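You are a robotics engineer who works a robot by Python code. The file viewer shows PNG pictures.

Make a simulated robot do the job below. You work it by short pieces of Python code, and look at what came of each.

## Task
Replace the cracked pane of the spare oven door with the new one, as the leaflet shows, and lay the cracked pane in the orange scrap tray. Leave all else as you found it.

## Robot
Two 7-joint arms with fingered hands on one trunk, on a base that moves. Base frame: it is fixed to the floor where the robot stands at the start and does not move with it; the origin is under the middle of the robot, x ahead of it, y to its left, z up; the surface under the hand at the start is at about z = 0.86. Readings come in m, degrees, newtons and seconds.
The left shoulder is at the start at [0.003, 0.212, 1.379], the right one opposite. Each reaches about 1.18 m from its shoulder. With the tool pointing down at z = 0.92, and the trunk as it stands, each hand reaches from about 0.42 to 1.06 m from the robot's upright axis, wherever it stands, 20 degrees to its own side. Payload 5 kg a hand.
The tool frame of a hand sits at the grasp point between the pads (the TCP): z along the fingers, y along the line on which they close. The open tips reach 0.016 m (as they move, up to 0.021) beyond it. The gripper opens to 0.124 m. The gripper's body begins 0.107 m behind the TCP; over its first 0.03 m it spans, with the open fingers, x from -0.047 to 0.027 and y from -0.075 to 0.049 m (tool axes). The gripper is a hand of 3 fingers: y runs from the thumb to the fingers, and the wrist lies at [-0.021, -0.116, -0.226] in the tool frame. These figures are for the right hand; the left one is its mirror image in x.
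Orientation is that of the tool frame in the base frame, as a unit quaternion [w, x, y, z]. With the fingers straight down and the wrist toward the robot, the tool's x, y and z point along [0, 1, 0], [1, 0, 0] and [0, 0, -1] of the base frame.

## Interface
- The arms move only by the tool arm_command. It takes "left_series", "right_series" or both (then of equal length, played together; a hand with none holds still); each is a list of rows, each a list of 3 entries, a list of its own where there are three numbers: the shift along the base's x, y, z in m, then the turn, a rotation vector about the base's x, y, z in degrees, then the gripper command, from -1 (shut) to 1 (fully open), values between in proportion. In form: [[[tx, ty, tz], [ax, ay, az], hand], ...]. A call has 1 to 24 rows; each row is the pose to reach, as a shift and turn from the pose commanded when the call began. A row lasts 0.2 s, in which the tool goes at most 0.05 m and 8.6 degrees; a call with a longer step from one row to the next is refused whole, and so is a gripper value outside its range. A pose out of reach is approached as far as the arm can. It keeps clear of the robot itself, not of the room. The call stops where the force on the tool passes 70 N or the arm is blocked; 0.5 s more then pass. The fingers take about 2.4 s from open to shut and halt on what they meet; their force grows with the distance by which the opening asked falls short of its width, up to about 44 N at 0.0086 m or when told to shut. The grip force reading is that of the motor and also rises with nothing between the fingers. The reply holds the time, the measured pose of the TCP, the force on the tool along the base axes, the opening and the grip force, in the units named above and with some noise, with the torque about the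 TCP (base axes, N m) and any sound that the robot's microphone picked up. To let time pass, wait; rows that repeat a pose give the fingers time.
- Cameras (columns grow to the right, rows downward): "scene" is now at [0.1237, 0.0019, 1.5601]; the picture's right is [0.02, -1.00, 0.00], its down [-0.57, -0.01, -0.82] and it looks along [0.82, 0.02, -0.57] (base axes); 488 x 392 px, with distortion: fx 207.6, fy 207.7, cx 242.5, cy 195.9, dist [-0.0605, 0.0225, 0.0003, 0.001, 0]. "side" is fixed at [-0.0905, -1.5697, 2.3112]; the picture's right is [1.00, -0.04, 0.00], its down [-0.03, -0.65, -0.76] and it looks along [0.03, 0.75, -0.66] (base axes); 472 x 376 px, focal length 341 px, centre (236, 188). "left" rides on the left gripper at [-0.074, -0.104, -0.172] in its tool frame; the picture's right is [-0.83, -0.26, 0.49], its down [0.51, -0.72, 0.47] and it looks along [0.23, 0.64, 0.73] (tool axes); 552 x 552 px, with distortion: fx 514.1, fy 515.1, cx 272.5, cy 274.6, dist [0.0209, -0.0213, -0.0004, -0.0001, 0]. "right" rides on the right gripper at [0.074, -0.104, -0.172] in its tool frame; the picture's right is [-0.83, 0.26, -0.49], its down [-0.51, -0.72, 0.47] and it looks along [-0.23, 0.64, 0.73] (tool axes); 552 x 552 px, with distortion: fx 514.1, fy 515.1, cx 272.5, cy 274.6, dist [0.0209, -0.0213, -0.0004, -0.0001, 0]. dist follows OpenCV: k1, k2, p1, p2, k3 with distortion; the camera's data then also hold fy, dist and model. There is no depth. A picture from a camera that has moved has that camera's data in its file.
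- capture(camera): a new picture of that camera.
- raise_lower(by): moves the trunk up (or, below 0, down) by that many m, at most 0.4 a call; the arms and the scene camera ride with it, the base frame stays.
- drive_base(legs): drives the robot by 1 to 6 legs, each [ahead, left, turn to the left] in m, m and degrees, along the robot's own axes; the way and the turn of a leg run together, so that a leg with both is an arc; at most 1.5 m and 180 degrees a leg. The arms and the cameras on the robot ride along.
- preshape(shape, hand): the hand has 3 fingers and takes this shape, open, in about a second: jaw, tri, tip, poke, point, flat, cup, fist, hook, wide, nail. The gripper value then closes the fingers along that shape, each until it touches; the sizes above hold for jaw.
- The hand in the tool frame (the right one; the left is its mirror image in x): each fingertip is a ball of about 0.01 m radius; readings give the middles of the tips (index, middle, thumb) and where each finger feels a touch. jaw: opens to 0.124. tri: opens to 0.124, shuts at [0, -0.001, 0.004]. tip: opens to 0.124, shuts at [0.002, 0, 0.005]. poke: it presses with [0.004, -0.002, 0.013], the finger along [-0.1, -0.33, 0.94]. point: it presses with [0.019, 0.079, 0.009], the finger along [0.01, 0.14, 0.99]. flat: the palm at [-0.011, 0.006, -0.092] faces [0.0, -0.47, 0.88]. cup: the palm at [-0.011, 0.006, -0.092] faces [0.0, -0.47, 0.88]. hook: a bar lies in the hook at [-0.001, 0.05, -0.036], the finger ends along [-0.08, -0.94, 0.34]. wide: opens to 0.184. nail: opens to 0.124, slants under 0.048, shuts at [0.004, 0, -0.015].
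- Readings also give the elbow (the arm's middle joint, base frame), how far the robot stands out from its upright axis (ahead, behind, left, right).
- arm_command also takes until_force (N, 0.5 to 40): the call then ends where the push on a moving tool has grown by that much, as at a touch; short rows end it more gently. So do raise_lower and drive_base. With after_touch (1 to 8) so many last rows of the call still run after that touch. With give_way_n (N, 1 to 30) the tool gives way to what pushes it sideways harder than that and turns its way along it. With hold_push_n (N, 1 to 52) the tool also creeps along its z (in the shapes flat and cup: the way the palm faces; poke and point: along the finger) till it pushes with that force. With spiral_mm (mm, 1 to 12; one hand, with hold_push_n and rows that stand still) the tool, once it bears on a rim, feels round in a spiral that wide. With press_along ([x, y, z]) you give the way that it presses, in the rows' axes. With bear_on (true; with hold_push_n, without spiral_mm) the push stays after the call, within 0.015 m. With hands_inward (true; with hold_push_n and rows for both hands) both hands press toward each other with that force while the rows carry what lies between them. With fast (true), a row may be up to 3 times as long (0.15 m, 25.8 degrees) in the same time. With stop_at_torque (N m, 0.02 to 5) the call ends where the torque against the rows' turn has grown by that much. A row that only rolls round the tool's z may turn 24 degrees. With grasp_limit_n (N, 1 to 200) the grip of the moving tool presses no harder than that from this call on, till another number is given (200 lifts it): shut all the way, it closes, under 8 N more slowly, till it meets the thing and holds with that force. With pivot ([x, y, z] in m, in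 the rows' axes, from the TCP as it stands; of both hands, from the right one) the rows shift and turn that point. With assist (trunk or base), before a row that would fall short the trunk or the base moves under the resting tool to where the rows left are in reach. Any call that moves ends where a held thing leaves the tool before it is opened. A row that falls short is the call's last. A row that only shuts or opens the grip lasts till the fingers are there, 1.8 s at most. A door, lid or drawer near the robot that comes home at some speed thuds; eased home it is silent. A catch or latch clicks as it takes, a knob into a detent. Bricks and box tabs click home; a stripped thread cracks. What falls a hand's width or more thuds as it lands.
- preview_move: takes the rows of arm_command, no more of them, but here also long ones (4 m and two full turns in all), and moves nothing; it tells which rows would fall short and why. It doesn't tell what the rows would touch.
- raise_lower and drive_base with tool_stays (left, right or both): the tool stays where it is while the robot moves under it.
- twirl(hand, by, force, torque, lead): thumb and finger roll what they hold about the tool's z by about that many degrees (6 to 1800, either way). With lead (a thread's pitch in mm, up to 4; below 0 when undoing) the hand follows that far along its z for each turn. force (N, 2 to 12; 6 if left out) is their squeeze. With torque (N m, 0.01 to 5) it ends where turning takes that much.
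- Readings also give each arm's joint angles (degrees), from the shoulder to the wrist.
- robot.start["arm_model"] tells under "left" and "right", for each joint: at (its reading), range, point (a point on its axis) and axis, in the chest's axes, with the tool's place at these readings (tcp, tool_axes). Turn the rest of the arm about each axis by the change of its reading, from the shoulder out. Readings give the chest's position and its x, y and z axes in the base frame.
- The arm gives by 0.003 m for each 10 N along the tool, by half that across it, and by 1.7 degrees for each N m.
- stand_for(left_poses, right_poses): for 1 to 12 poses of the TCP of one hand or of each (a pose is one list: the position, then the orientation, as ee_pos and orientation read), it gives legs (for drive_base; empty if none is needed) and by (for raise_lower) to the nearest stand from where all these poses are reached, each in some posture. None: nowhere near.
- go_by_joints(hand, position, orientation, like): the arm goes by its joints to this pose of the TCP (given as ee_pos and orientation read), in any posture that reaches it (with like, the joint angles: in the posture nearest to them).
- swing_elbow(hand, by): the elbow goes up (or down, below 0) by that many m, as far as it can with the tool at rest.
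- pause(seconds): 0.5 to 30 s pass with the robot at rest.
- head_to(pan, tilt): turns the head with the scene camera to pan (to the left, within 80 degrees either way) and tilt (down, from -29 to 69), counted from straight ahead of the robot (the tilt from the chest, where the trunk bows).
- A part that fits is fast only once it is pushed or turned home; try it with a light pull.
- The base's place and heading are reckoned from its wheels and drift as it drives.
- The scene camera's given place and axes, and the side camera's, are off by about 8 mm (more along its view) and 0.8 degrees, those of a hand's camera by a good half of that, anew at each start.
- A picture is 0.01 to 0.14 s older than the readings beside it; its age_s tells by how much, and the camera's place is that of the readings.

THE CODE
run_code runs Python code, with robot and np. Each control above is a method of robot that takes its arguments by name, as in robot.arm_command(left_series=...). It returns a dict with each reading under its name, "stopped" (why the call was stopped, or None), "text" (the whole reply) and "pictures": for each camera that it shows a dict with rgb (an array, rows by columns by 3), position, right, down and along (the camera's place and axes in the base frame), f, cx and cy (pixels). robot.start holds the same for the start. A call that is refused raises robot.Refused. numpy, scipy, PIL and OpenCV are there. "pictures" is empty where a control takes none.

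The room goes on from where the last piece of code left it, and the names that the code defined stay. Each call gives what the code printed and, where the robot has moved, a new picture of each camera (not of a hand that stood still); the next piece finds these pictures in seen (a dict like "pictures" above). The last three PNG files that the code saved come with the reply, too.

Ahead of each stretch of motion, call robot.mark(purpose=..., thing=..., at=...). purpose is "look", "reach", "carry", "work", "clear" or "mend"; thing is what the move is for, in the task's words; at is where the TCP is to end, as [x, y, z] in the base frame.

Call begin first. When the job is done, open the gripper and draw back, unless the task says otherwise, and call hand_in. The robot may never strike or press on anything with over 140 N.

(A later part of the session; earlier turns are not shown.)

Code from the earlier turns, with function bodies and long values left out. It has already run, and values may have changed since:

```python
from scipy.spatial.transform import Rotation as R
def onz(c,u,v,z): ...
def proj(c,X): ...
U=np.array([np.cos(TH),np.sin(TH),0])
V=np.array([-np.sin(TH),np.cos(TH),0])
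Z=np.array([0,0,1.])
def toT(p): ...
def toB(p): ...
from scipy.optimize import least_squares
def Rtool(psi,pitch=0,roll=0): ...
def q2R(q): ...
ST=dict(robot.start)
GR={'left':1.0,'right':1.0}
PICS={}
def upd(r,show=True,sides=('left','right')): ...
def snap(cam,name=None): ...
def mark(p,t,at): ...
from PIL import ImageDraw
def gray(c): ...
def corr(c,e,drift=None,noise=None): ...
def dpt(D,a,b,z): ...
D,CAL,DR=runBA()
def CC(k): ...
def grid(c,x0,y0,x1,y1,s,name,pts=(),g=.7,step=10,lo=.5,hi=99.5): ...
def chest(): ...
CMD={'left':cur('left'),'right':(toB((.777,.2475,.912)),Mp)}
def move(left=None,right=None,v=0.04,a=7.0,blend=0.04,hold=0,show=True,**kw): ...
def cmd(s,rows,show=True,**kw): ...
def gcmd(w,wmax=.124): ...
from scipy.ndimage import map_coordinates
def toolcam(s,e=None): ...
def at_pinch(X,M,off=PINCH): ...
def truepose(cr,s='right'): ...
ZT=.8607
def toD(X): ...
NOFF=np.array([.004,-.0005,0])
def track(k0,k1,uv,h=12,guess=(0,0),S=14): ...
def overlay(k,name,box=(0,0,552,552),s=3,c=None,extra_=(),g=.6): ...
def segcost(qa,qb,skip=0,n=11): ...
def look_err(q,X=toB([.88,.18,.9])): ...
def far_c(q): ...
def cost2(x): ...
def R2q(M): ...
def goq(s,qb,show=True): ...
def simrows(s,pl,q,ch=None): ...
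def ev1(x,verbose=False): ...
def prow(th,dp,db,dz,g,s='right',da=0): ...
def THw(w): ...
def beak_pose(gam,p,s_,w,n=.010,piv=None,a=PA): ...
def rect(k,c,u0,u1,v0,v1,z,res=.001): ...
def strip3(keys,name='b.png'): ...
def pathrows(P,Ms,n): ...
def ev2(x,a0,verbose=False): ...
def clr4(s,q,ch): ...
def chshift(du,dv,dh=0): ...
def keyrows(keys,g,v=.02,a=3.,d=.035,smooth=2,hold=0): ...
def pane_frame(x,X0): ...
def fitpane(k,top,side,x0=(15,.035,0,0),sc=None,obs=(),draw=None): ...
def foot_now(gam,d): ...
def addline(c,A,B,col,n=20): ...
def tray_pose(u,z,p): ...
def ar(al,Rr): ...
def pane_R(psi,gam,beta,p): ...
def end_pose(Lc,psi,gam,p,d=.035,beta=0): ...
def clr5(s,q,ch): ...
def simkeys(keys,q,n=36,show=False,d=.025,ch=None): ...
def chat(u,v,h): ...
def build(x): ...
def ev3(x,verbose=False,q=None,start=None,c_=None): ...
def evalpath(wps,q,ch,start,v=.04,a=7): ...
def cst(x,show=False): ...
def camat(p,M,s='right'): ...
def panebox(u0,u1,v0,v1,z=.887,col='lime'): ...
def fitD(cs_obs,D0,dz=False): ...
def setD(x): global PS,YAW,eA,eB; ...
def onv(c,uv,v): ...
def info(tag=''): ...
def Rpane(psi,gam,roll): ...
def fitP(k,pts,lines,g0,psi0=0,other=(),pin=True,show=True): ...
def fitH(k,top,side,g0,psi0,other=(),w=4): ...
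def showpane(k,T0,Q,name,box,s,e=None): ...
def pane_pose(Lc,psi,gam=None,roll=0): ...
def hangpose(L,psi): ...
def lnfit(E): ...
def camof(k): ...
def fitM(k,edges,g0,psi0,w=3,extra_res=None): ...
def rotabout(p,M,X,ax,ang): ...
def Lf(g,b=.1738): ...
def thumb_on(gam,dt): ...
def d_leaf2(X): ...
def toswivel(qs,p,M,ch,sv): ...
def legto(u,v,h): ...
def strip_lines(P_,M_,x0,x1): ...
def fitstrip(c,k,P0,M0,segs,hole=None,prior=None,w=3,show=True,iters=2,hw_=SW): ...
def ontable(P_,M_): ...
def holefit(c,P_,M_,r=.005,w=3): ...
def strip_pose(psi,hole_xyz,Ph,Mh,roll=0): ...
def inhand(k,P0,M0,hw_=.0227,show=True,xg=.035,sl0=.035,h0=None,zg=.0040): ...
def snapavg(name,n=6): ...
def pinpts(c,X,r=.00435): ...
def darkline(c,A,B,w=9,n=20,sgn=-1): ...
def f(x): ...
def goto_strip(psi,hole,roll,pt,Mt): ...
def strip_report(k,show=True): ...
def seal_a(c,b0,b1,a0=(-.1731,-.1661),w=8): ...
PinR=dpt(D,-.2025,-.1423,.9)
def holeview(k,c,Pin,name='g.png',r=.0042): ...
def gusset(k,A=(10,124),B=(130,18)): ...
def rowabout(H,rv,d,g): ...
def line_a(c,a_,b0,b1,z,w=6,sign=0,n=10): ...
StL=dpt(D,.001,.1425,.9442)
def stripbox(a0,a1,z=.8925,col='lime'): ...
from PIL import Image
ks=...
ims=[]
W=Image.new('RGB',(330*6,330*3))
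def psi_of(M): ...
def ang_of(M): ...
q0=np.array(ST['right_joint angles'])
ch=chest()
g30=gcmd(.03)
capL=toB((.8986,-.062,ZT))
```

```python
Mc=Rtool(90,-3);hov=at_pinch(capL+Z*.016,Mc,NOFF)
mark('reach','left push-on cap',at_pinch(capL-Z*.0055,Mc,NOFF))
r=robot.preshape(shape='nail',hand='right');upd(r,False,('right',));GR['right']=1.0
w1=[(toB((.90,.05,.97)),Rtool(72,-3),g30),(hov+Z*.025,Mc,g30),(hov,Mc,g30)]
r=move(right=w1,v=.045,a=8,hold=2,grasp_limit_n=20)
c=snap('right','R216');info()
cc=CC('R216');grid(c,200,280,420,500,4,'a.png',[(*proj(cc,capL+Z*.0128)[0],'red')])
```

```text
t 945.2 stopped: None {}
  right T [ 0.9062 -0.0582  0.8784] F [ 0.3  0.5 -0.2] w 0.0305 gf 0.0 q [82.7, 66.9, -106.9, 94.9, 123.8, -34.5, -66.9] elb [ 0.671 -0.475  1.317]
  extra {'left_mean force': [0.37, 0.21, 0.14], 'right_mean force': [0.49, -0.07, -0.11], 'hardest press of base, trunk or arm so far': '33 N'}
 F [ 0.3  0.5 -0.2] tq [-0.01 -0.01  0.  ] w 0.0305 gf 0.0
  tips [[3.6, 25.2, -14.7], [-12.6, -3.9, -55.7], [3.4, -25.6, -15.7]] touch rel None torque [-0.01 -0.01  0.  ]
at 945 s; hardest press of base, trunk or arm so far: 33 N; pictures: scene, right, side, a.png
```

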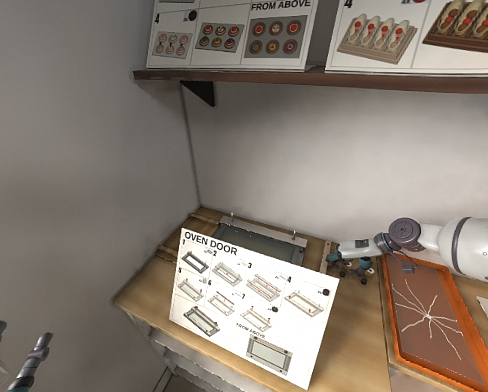

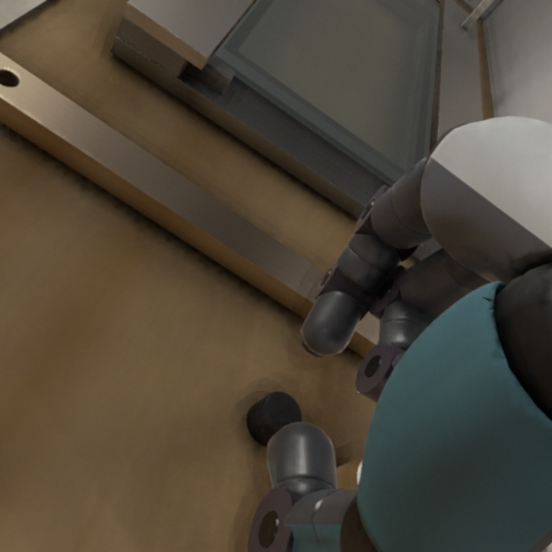

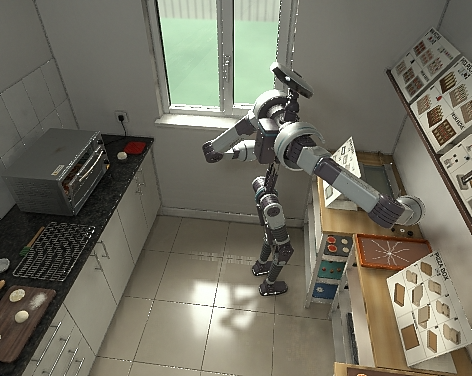

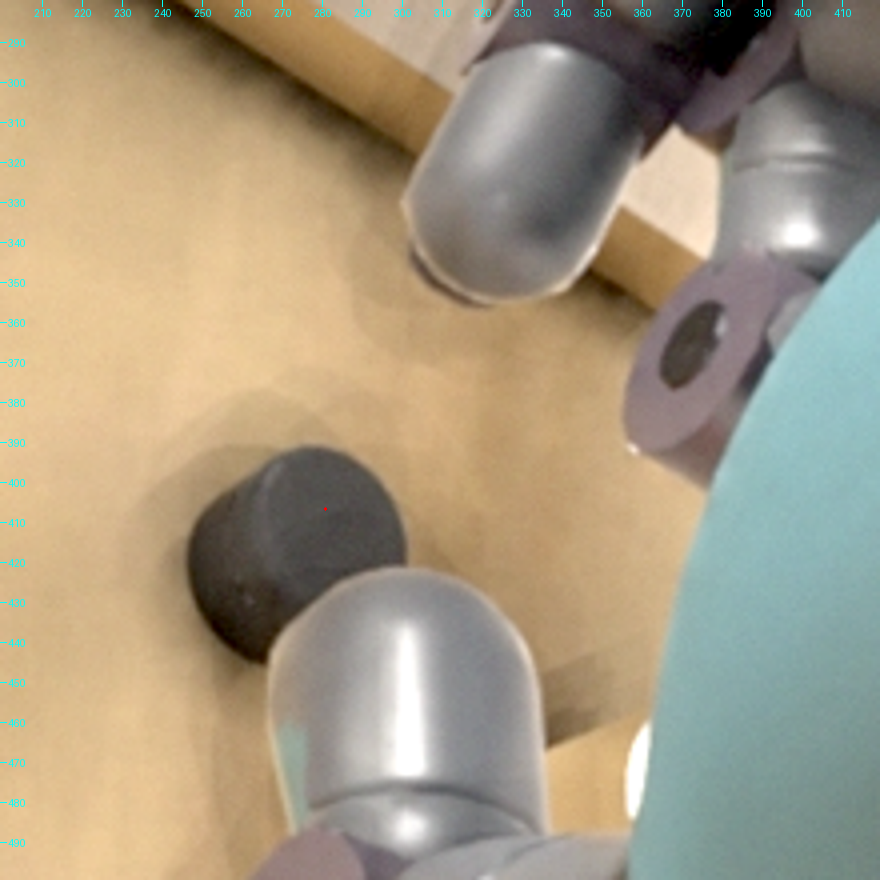

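```python
from scipy.spatial import ConvexHull
def cylpts(X,ax,prof,n=72):
    ax=np.array(ax,float)/np.linalg.norm(ax);e1=np.cross(ax,[1,0,0] if abs(ax[0])<.9 else [0,1,0]);e1/=np.linalg.norm(e1);e2=np.cross(ax,e1)
    t=np.linspace(0,2*np.pi,n,endpoint=False);ring=np.outer(np.cos(t),e1)+np.outer(np.sin(t),e2)
    return np.vstack([np.array(X)+ax*h+r_*ring for h,r_ in prof])
def support(c,X,ax,prof,angs):
    P_=proj(c,cylpts(X,ax,prof,144));n=np.c_[np.cos(angs),np.sin(angs)];d=P_@n.T;i=d.argmax(0);return P_[i],n,d.max(0)
def silpts(c,X,ax,prof,step=2.):
    P_=proj(c,cylpts(X,ax,prof,144));h=P_[ConvexHull(P_).vertices];h=np.vstack([h,h[:1]]);s=np.r_[0,np.cumsum(np.linalg.norm(np.diff(h,axis=0),axis=1))]
    t=np.arange(0,s[-1],step);Q=np.c_[np.interp(t,s,h[:,0]),np.interp(t,s,h[:,1])];T_=np.roll(Q,-1,0)-np.roll(Q,1,0);N=np.c_[T_[:,1],-T_[:,0]];N/=np.linalg.norm(N,axis=1)[:,None]
    if np.mean(np.sum(N*(Q-Q.mean(0)),1))<0:N=-N
    return Q,N
def sdist(c,X,ax,prof,E):
    P_=proj(c,cylpts(X,ax,prof,144));eq=ConvexHull(P_).equations;return (E@eq[:,:2].T+eq[:,2]).max(1)
def silfit(c,X,ax,prof,keep,free,sign=1,w=(5,3,2),save=None,box=None,proff=None):
    "keep(angle deg of outward normal [image, y down], pt) -> bool; free: list of 3-vectors (translation dirs)"
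    g=gray(c);X=np.array(X,float);F=np.array(free,float);xp=None
    for w_ in w:
        Q,N=silpts(c,X,ax,prof,1.5);o=np.arange(-w_,w_+.01,.1);E=[]
        for p_,n_ in zip(Q,N):
            if not keep(np.degrees(np.arctan2(n_[1],n_[0]))%360,p_): continue
            pr=map_coordinates(g,[p_[1]+n_[1]*o,p_[0]+n_[0]*o],order=1);pr=np.convolve(pr,np.ones(7)/7,'valid');d=np.diff(pr)*sign if sign else np.abs(np.diff(pr));d=np.convolve(d,np.ones(5)/5,'same');i=d.argmax();E.append(p_+n_*(o[i+3]+.05))
        E=np.array(E);nf=len(F)
        if proff is None:
            s=least_squares(lambda x:sdist(c,X+x@F,ax,prof,E),np.zeros(nf),x_scale=.001,loss='soft_l1',f_scale=.3,diff_step=None)
        else:
            xp=proff[1] if xp is None else xp
            s=least_squares(lambda x:sdist(c,X+x[:nf]@F,ax,proff[0](x[nf:]),E),np.r_[np.zeros(nf),xp],x_scale=.001,loss='soft_l1',f_scale=.3);xp=s.x[nf:];prof=proff[0](xp)
        X=X+s.x[:nf]@F
    if save:
        Q,N=silpts(c,X,ax,prof,2);m=Q.mean(0).astype(int);bx=box or (m[0]-60,m[1]-60,m[0]+60,m[1]+60)
        grid(c,*bx,8,save,[(*p,'lime') for p in Q]+[(*p,'red') for p in E],g=.6)
    return X,float(np.median(np.abs(s.fun))),len(E),xp
CAP=[(0,.0085),(.0113,.0085),(.0128,.0074)]
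X,e,n,xp=silfit(cc,capL+toB((0,-.002,0)),Z,CAP,lambda a,p:(a>120 or a<5),[U,V],save='a.png',proff=(lambda x:[(0,x[0]),(x[1]-x[2],x[0]),(x[1],x[0]-x[2])],[.0085,.0128,.0012]))
print(toT(X),e,n,xp)
pt,Mt=truepose(cc);print('true tcp',toT(pt),'cap in tool',Mt.T@(X-pt), ang_of(Mt))
```

```text
[ 0.8998 -0.064   0.8607] 0.1449566643055391 78 [0.0089 0.0121 0.    ]
true tcp [ 0.9043 -0.0592  0.8772] cap in tool [ 0.0044 -0.0057  0.0162] (np.float64(90.0), array([-3.3, -0.1,  0. ]))
at 945 s; hardest press of base, trunk or arm so far: 33 N; pictures: a.png
```

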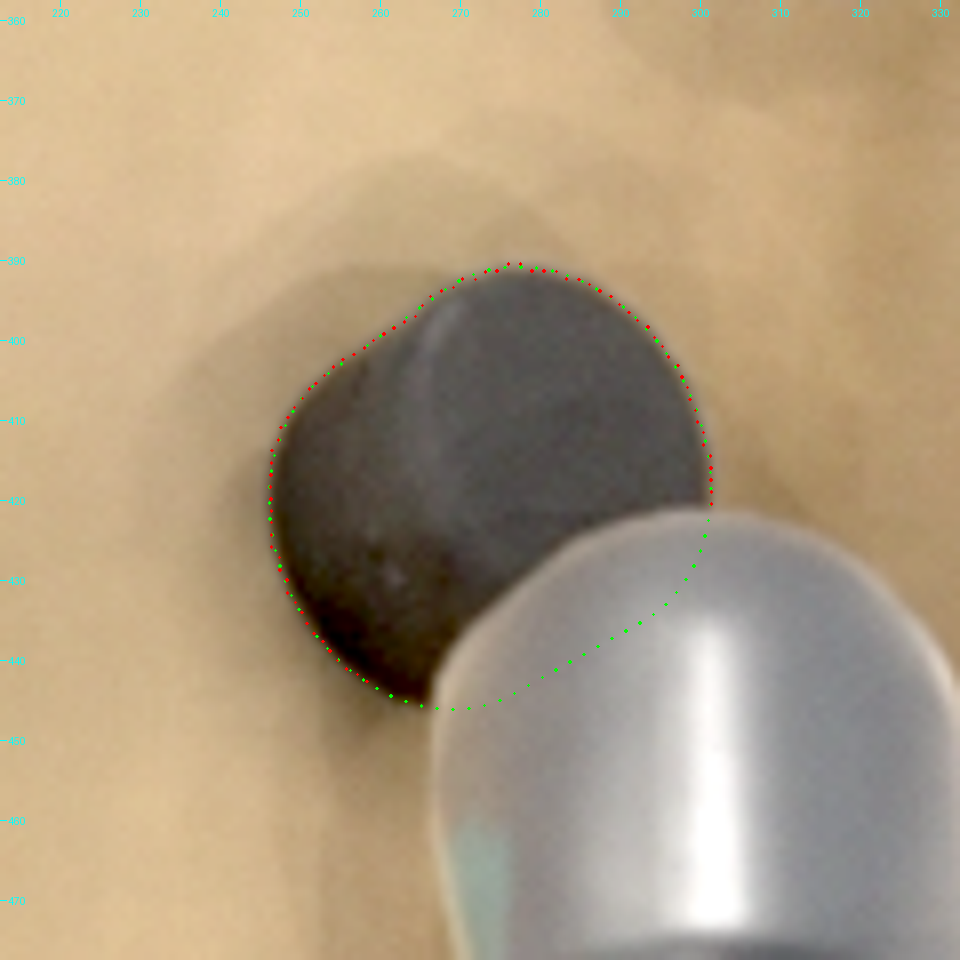

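```python
CAP=[(0,.0089),(.0121,.0089)]
NB=np.array([.0036,-.0005,-.0155])
d=X-(pt+Mt@NB);d[2]=0;print('shift',toT(d))
p0=CMD['right'][0];tgt=p0+d;tgt[2]=.8565
r=move(right=[(np.r_[tgt[:2],p0[2]-.006],Mc,g30),(tgt,Mc,g30)],v=.012,blend=.004,hold=1)
c=snap('right','R217');cc=CC('R217');info()
X2,e,n,_=silfit(cc,X,Z,CAP,lambda a,p:(a>120 or a<25),[U,V],save='a.png');pt,Mt=truepose(cc);print(toT(X2),e,toT(pt),'off',toT(X2-(pt+Mt@NB)))
```

```text
shift [-0.0008 -0.0034  0.    ]
t 946.0 stopped: None {}
  right T [ 0.9031 -0.0651  0.8556] F [ 0.3 -1.3  0.6] w 0.0302 gf 0.1 q [80.1, 66.5, -106.1, 93.7, 124.7, -33.6, -69.2] elb [ 0.669 -0.47   1.305]
  extra {'hardest press of base, trunk or arm so far': '33 N'}
 F [ 0.3 -1.3  0.6] tq [ 0.02 -0.02  0.  ] w 0.0302 gf 0.1
  tips [[3.6, 25.2, -14.7], [-12.6, -3.9, -55.7], [3.4, -25.6, -15.7]] touch rel None torque [ 0.02 -0.02  0.  ]
[ 0.9001 -0.063   0.8607] 0.28898887564778164 [ 0.9021 -0.0639  0.8561] off [ 0.0016  0.0023 -0.0108]
at 946 s; hardest press of base, trunk or arm so far: 33 N; pictures: scene, right, side, a.png
```

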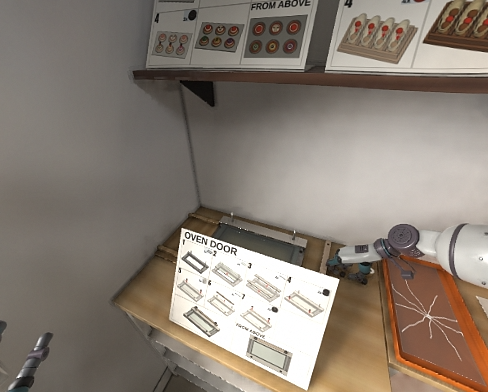

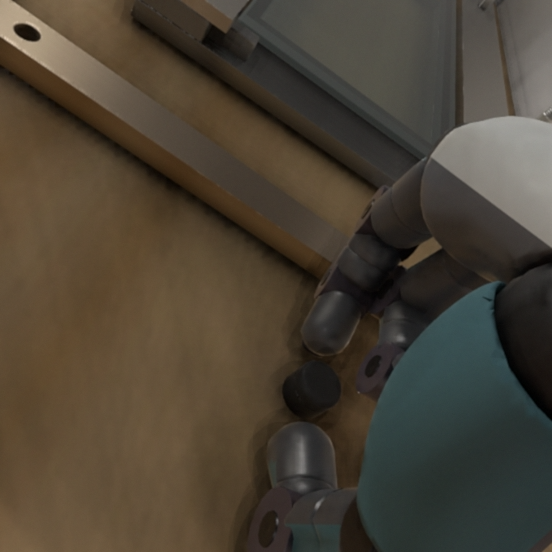

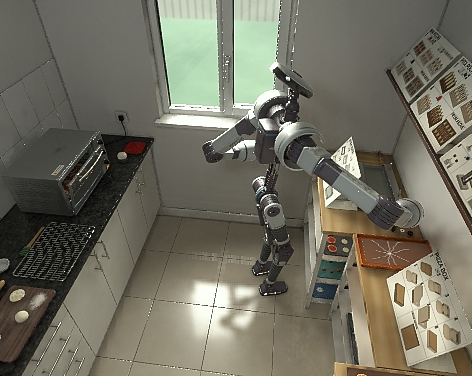

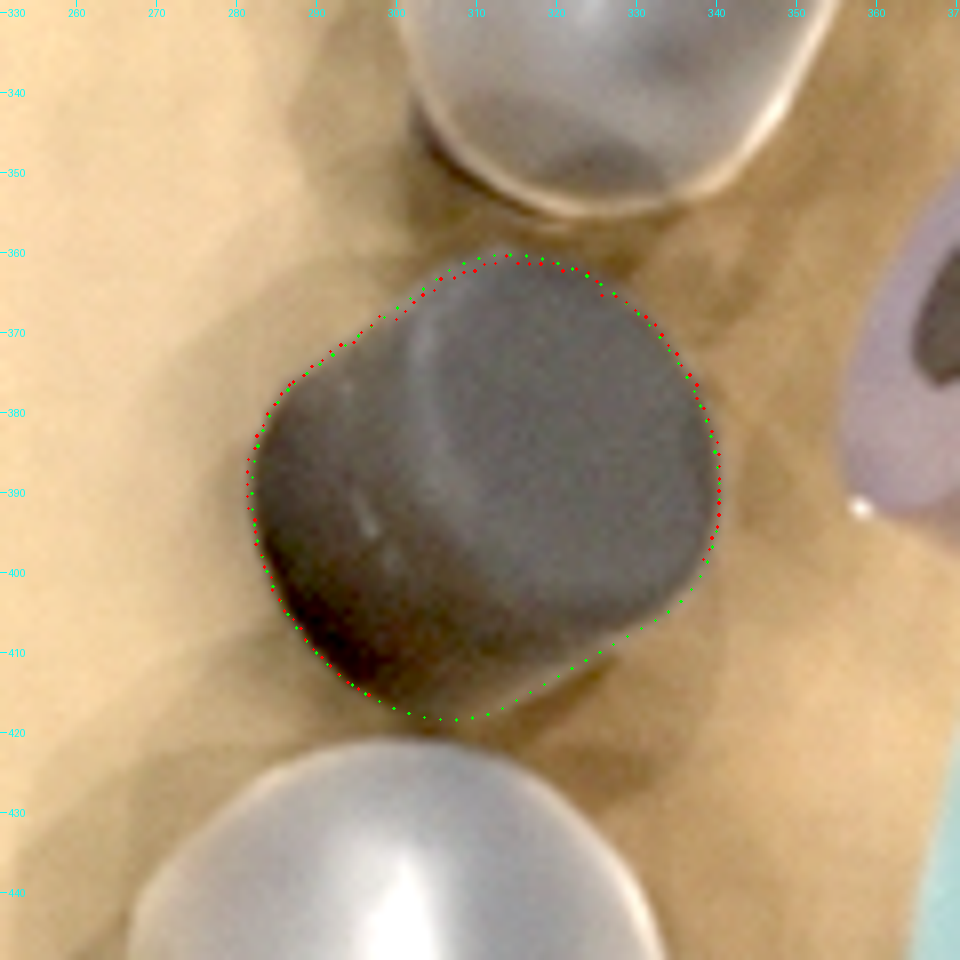

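```python
d=toB((.0017,.0018,0));g_=gcmd(.024)
mark('reach','left push-on cap',CMD['right'][0]+d)
r=cmd('right',[[d,[0,0,0],g30],[d,[0,0,0],g_],[d,[0,0,0],g_],[d,[0,0,0],-1],[d,[0,0,0],-1]],hold_push_n=3,grasp_limit_n=30)
c=snap('right','R218');cc=CC('R218');info()
KEEP=lambda a,p:(135<a<262 or a>345 or a<8)
X2,e,n,_=silfit(cc,X,Z,CAP,KEEP,[U,V],save='a.png');pt,Mt=truepose(cc);print(toT(X2),e,toT(pt),'in tool',Mt.T@(X2-pt))
```

```text
t 948.1 stopped: None {}
  right T [ 0.9044 -0.0617  0.8542] F [-0.7 -0.9  2.9] w 0.0134 gf 30.0 q [79.7, 66.0, -105.9, 93.3, 124.6, -33.5, -69.2] elb [ 0.67  -0.469  1.302]
  extra {'left_mean force': [0.06, 0.21, 0.12], 'right_mean force': [-0.49, -0.2, 2.3], 'right_touch': [[0.0034, 0.0071, -0.0134], None, [0.0035, -0.0092, -0.0141]], 'hardest press of base, trunk or arm so far': '33 N'}
 F [-0.7 -0.9  2.9] tq [ 0.   -0.02 -0.01] w 0.0134 gf 30.0
  tips [[6.1, 14.4, -15.0], [-13.1, -4.8, -62.2], [3.1, -17.0, -18.1]] touch rel [[-2.7, -7.3, 1.6], None, [0.4, 7.8, 4.0]] torque [ 0.   -0.02 -0.01]
[ 0.9002 -0.063   0.8607] 0.6887080825214014 [ 0.9029 -0.0617  0.8543] in tool [ 0.0027 -0.0009 -0.0065]
at 948 s; hardest press of base, trunk or arm so far: 33 N; pictures: scene, right, side, a.png
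```

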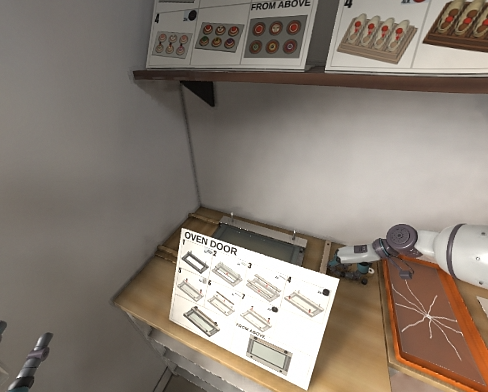

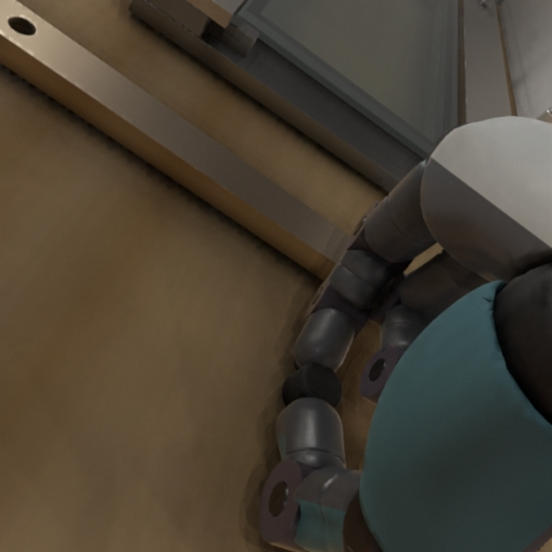

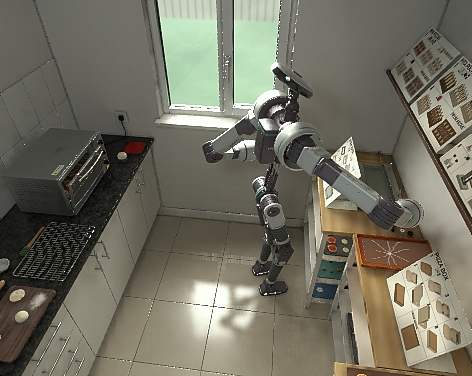

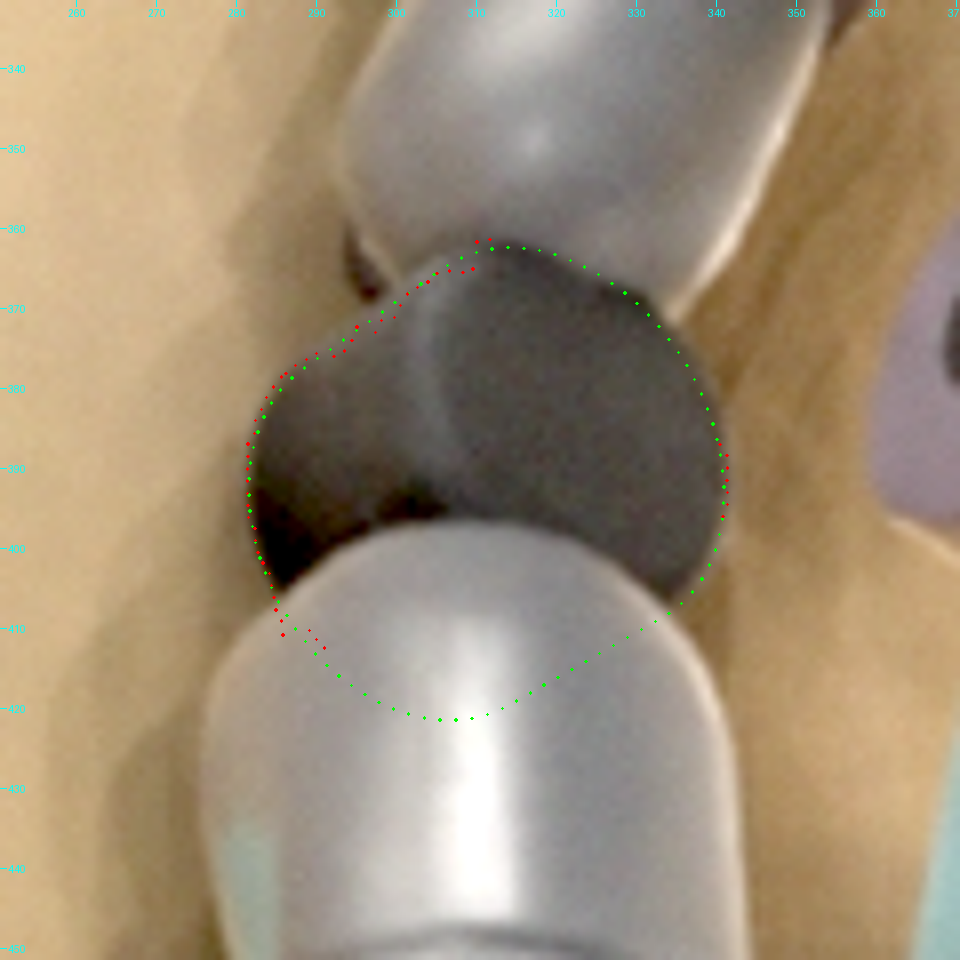

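```python
CT=Mt.T@(X2-pt);CT[0]=.003
Mp=Rtool(115,-3);pinL=dpt(D,-.2025,.14,.9)+toB((-.0007,-.002,0))
p0=CMD['right'][0];hov=pinL+Z*.012-Mp@CT
w=[(p0+Z*.03,CMD['right'][1],-1),(toB((.86,.03,.945)),Rtool(98,-3),-1),(hov+Z*.04-V*.04,Mp,-1),(hov+Z*.015,Mp,-1),(hov,Mp,-1)]
print(evalpath(w,np.array(ST['right_joint angles']),chest(),CMD['right']))
mark('carry','left push-on cap',hov-Z*.019)
r=move(right=w,v=.04,blend=.025,hold=3)
c=snap('right','R219');cc=CC('R219');info()
overlay('R219','b.png',s=2)
grid(c,220,340,360,470,7,'a.png',[(*proj(cc,pinL)[0],'red')],g=.6)
```

```text
(16, {'leaf': (0.057, 'finger'), 'table': (0.044, 'palm')}, 38, [86, 18, -105, 78, 115, -38, -50], 99)
t 952.2 stopped: None {}
  right T [0.7806 0.4236 0.903 ] F [-0.6  0.1 -0.4] w 0.011 gf 30.5 q [85.3, 17.9, -105.0, 77.5, 114.9, -38.4, -50.6] elb [ 0.781 -0.09   1.276]
  extra {'left_mean force': [0.28, 0.24, -0.07], 'right_mean force': [0.16, -0.02, -0.15], 'right_touch': [[0.0033, 0.0083, -0.0111], None, [0.0027, -0.0092, -0.012]], 'hardest press of base, trunk or arm so far': '33 N'}
 F [-0.6  0.1 -0.4] tq [-0.01  0.02  0.  ] w 0.011 gf 30.5
  tips [[4.7, 15.1, -14.0], [-12.5, -2.6, -71.1], [4.3, -16.1, -17.4]] touch rel [[-1.4, -6.8, 2.9], None, [-1.6, 6.9, 5.4]] torque [-0.01  0.02  0.  ]
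at 952 s; hardest press of base, trunk or arm so far: 33 N; pictures: scene, right, side, b.png, a.png
```

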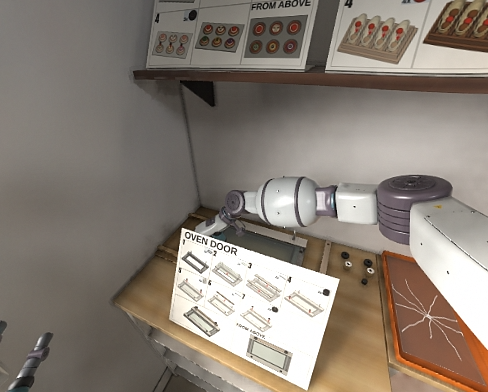

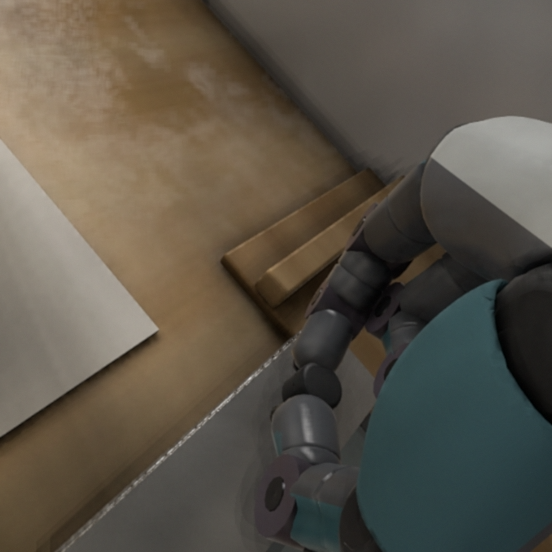

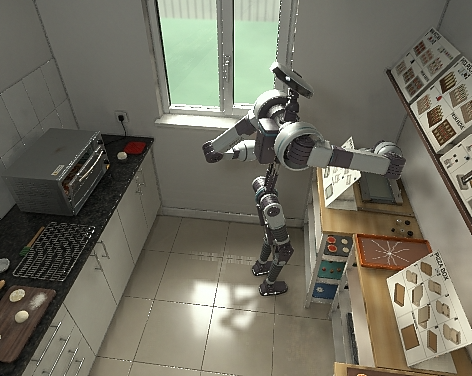

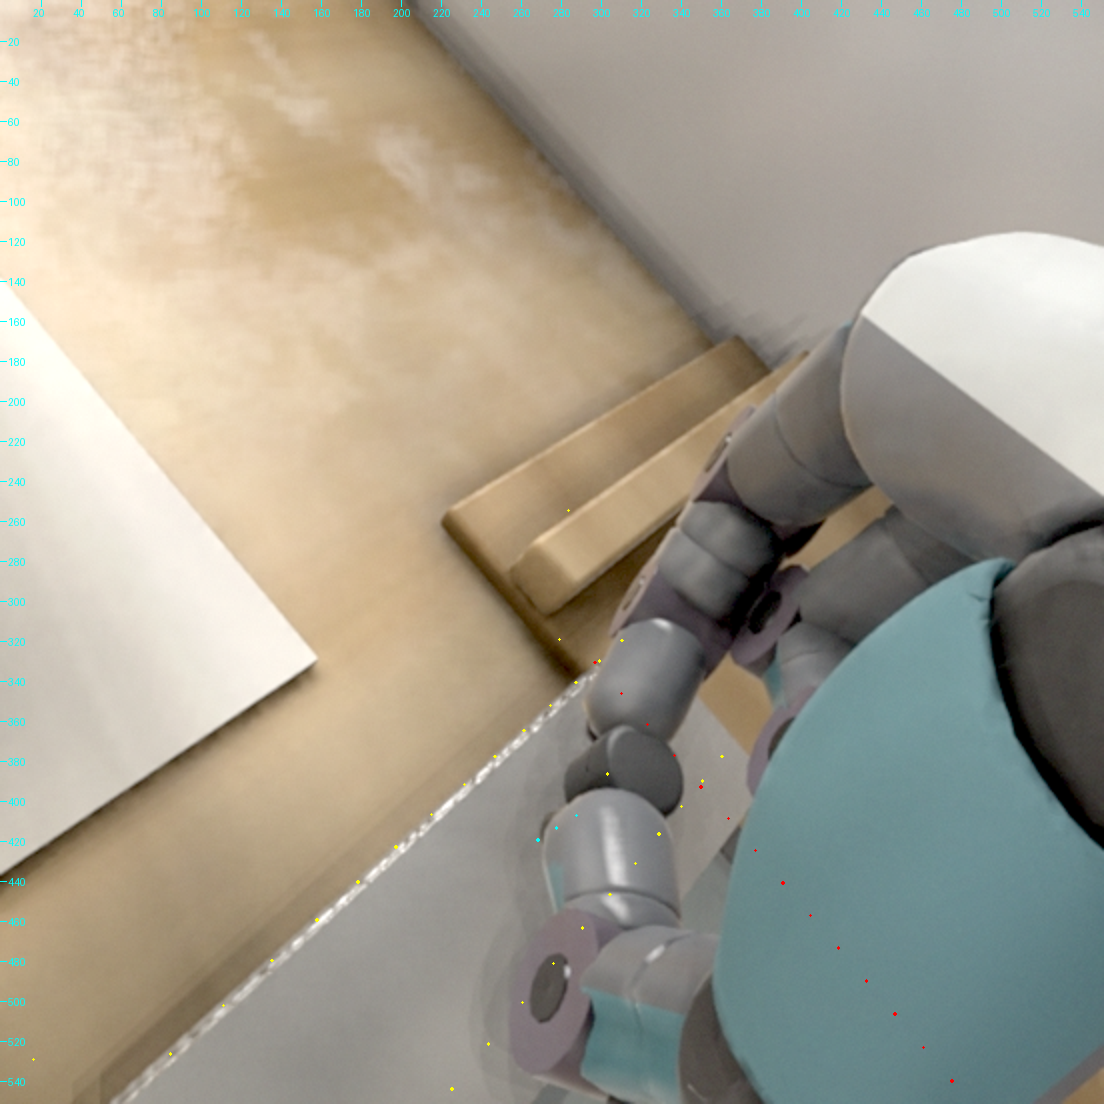

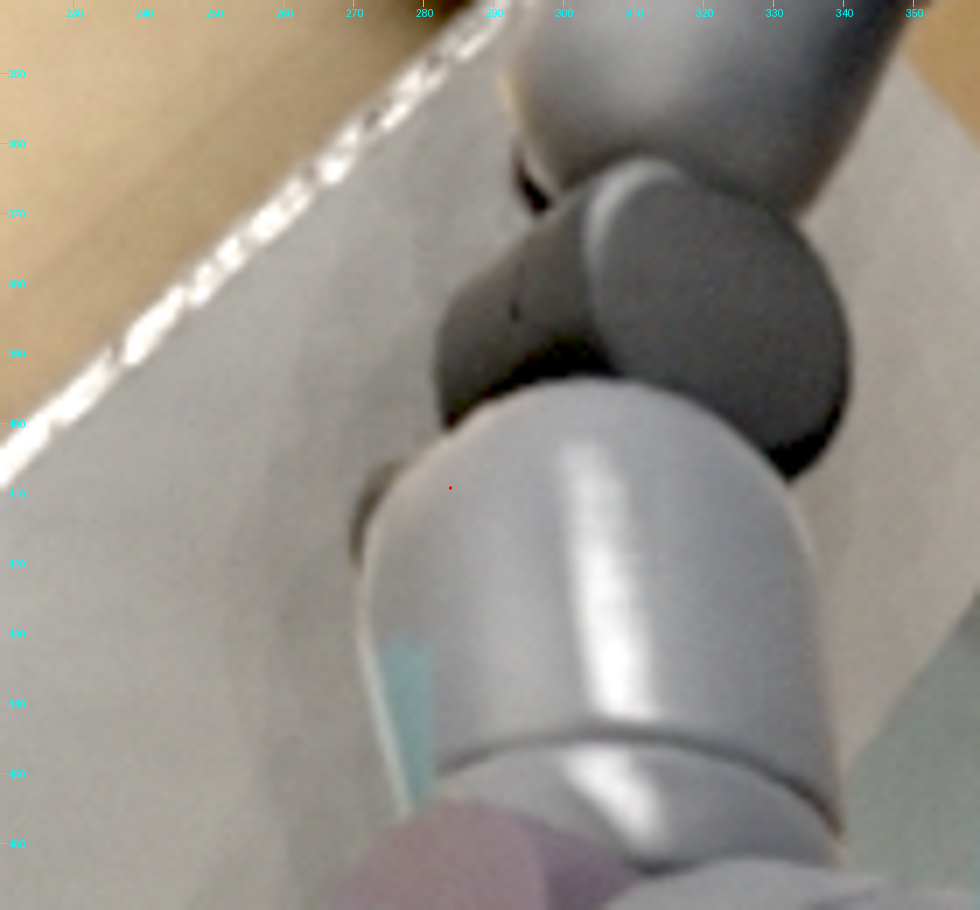

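```python
pt,Mt=truepose(cc);print('cmd',toT(CMD['right'][0]),'true',toT(pt),ang_of(Mt))
tc=toolcam('right');tc['rgb']=c['rgb']
axT=Rtool(90,-3).T@Z
Xc,e,n,_=silfit(tc,CT,axT,CAP,lambda a,p:(165<a<262 or a>318 or a<25),[[1,0,0],[0,1,0]],save='a.png');print('cap in tool',Xc,e,n)
capW=pt+Mt@Xc;print('cap base world',toT(capW))
for r_ in(.0042,.005):
    Xp,e,n,_=silfit(cc,onz(cc,279,416,.8925),Z,[(0,r_),(.0001,r_)],lambda a,p:(178<a<250),[U,V],w=(3,2,2),save='b.png');print(r_,toT(Xp),e,n,toD(D,Xp) if False else '')
```

```text
cmd [0.781  0.42   0.9056] true [0.7816 0.4236 0.9018] (np.float64(115.2), array([-3.1, -0.2, -0. ]))
cap in tool [ 0.0026 -0.0008 -0.0065] 0.5525872991234451 58
cap base world [0.7798 0.4214 0.9082]
0.0042 [0.7804 0.4197 0.8925] 0.09214052960510344 7 
0.005 [0.7812 0.4197 0.8925] 0.29389759044499897 9
at 952 s; hardest press of base, trunk or arm so far: 33 N; pictures: a.png, b.png
```

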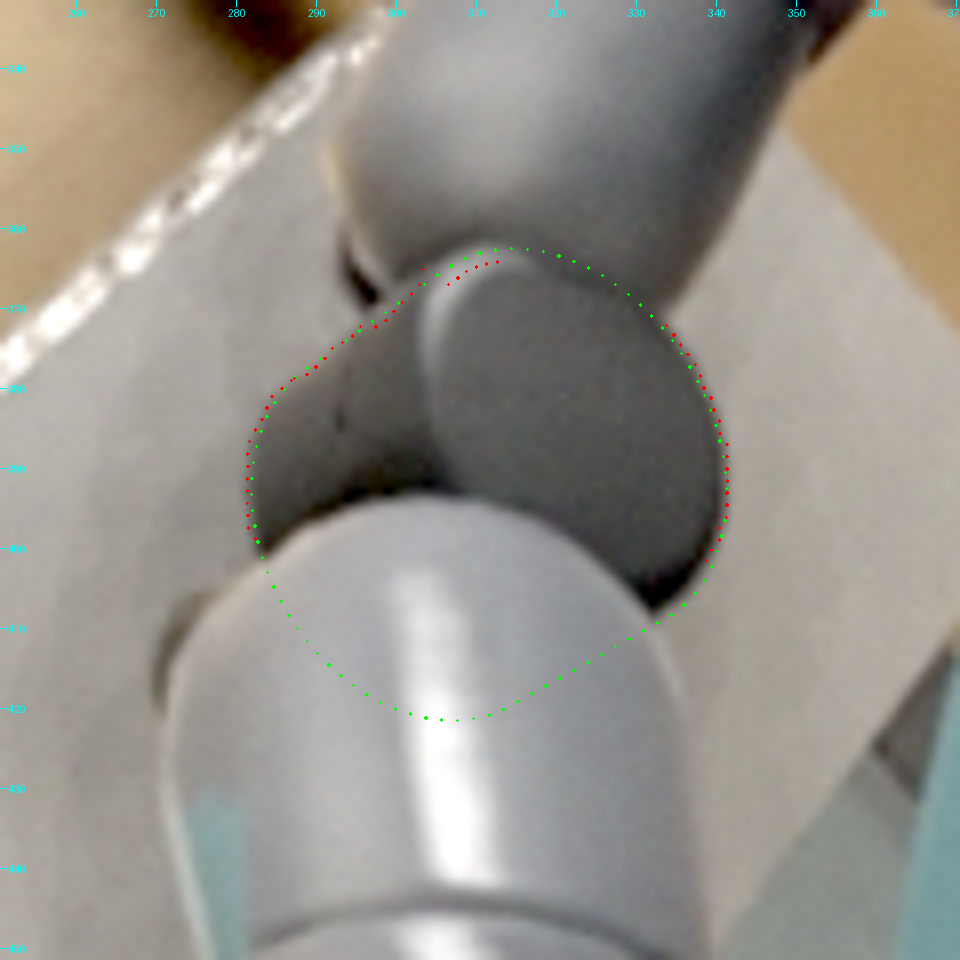

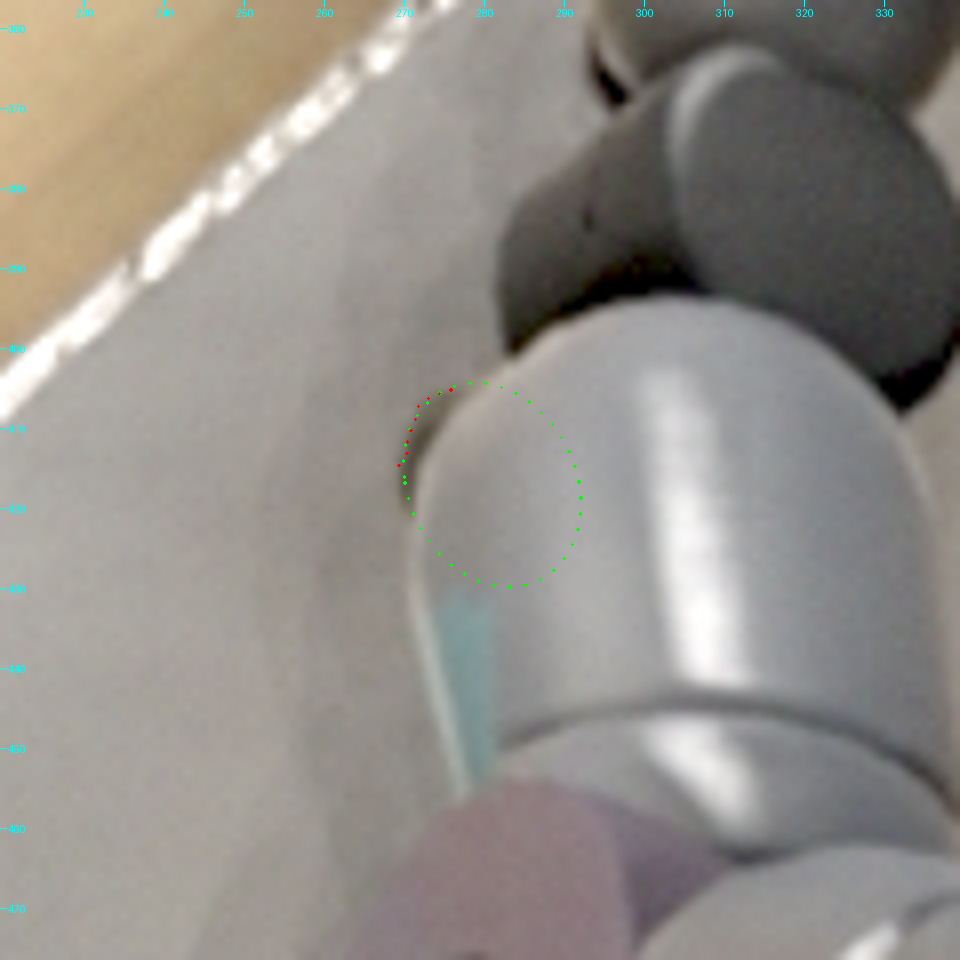

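```python
CT=Xc.copy();pinLm=toB((.7804,.4197,.9))
tgt=pinLm+Z*.004-Mp@CT
print(toT(tgt),toT(CMD['right'][0]))
r=move(right=[(tgt,Mp,-1)],v=.003,hold=3)
c=snap('right','R220');cc=CC('R220');info();pt,Mt=truepose(cc);print('true',toT(pt),'cap',toT(pt+Mt@CT))
grid(c,140,220,360,470,4,'a.png',[(*proj(cc,pinLm)[0],'red')],g=.6)
```

```text
[0.7822 0.4219 0.8976] [0.781  0.42   0.9056]
t 953.6 stopped: None {}
  right T [0.782  0.4215 0.8967] F [0.9 0.4 0.4] w 0.011 gf 30.1 q [85.0, 17.6, -105.1, 76.9, 114.6, -38.5, -50.6] elb [ 0.778 -0.088  1.277]
  extra {'left_mean force': [0.04, -0.1, 0.04], 'right_mean force': [-0.19, 0.08, -0.11], 'right_touch': [[0.0032, 0.0075, -0.0112], None, [0.0022, -0.0085, -0.012]], 'hardest press of base, trunk or arm so far': '33 N'}
 F [0.9 0.4 0.4] tq [-0.01 -0.03 -0.03] w 0.011 gf 30.1
  tips [[5.9, 14.1, -14.2], [-12.5, -2.6, -71.1], [3.9, -15.5, -17.5]] touch rel [[-2.7, -6.6, 3.0], None, [-1.7, 7.0, 5.5]] torque [-0.01 -0.03 -0.03]
true [0.7826 0.4226 0.8975] cap [0.7807 0.4205 0.904 ]
at 954 s; hardest press of base, trunk or arm so far: 33 N; pictures: scene, right, side, a.png
```

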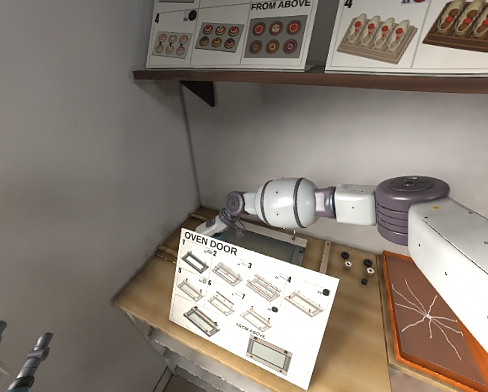

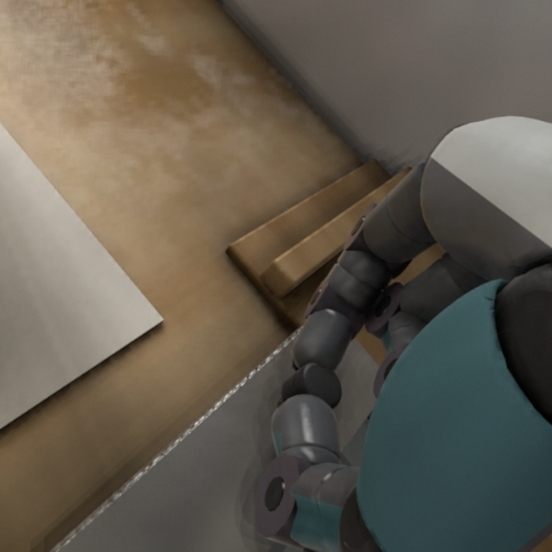

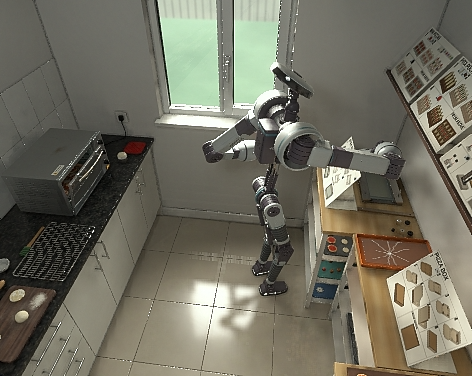

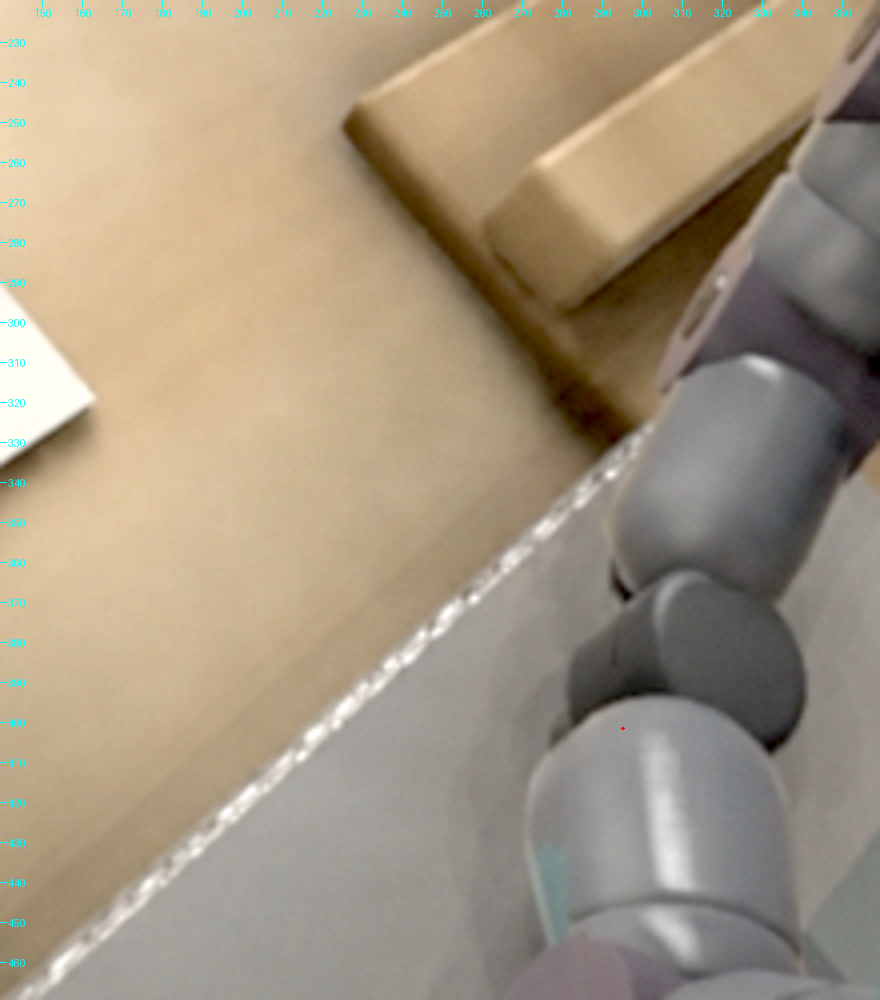

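```python
def relcam(k0,k1,lm,c0=None,sig=.25,st=.003,sr=.002):
    "camera of k1 in the frame of camera c0 (of k0), by landmarks lm=[(u,v,z)]"
    c0=c0 or CC(k0);c1=CC(k1);Pw=np.array([onz(c0,u,v,z) for u,v,z in lm]);ob=[];ok=[]
    for (u,v,z),P_ in zip(lm,Pw):
        g=proj(c1,P_)[0]-[u,v];uv,q=track(k0,k1,(u,v),h=10,guess=g,S=8);ob.append(uv);ok.append(q)
    ob=np.array(ob);ok=np.array(ok);m=ok>.85;E=CAL['right']
    f=lambda x:np.r_[((proj(corr(PICS[k1],E,None,x),Pw[m])-ob[m])/sig).ravel(),x[:3]/st,x[3:]/sr]
    s=least_squares(f,np.zeros(6),x_scale=.001);print('  relcam q',ok.round(2),'dx',(toT(s.x[:3])*1000).round(1),'rot',np.degrees(s.x[3:]).round(2),'res',np.abs(s.fun[:-6]*sig).max().round(2))
    return corr(PICS[k1],E,None,s.x)
LM=[(157,329,.8637),(222,259,.866),(268,270,.881),(272,304,.868),(368,170,.866)]
c1=relcam('R219','R220',LM);pt,Mt=truepose(c1);print('cap',toT(pt+Mt@CT),'pin',toT(pinLm))
```

```text
relcam q [1.   0.99 0.99 0.98 0.99] dx [ 0.6  0.4 -1.9] rot [-0.04  0.05  0.09] res 0.56
cap [0.7811 0.4208 0.9019] pin [0.7804 0.4197 0.9   ]
at 954 s; hardest press of base, trunk or arm so far: 33 N; pictures: none, as the robot has not moved
```

```python
mark('work','left push-on cap',CMD['right'][0]-Z*.011)
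d=toB((-.0005,-.0008,0))
rows=[[d-Z*z,[0,0,0],-1] for z in (.001,.0025,.004,.0055,.007,.0085,.010,.0115)]
r=cmd('right',rows,until_force=3)
c=snap('right','R221');info();print(r['text'][:300])
c1=relcam('R219','R221',LM);pt,Mt=truepose(c1)
tc=toolcam('right');tc['rgb']=c['rgb'];KEEP=lambda a,p:(165<a<245 or a>318 or a<25)
Xc,e,n,_=silfit(tc,CT,axT,CAP,KEEP,[[1,0,0],[0,1,0]],save='a.png');print('cap in tool',Xc,e,n,'cap',toT(pt+Mt@Xc))
```

```text
t 955.0 stopped: stopped in row 5 (right hand): the force on the tool changed by as much as was asked; the commanded pose now lies on the row's line, as far along as the tool got {}
  right T [0.7815 0.4213 0.8942] F [ 0.2  1.7 -0.7] w 0.0109 gf 29.4 q [84.7, 17.7, -105.0, 76.8, 114.3, -38.4, -50.6] elb [ 0.776 -0.091  1.272]
  extra {'right_touch': [[0.0019, 0.0082, -0.0116], None, [0.002, -0.009, -0.0101]], 'hardest press of base, trunk or arm so far': '33 N'}
 F [ 0.2  1.7 -0.7] tq [-0.01  0.02 -0.02] w 0.0109 gf 29.4
  tips [[5.9, 14.1, -14.2], [-12.5, -2.6, -71.1], [3.9, -15.5, -17.5]] touch rel [[-4.0, -5.9, 2.6], None, [-1.9, 6.5, 7.4]] torque [-0.01  0.02 -0.02]
clock: 955.0
left_ee_pos: [0.4174, 0.464, 1.1206]
left_orientation: [0.45, 0.375, 0.503, 0.635]
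left_force: [0.7, -1.1, -0.4]
left_wrist_torque: [0.01, 0.01, 0.0]
left_grip_width: 0.1005
left_gripper_force: 0.1
left_shape: jaw
left_fingertips: [[-0.0087, 0.0594, 0.0045], [0.0155, 0.0604, 0.0048], [0
  relcam q [1.   0.99 0.99 0.96 0.99] dx [ 2.5  1.  -0.9] rot [0.01 0.01 0.01] res 0.41
cap in tool [ 0.0025 -0.0008 -0.0065] 0.5972440389153917 55 cap [0.7809 0.4199 0.8991]
at 955 s; hardest press of base, trunk or arm so far: 33 N; pictures: scene, right, side, a.png
```

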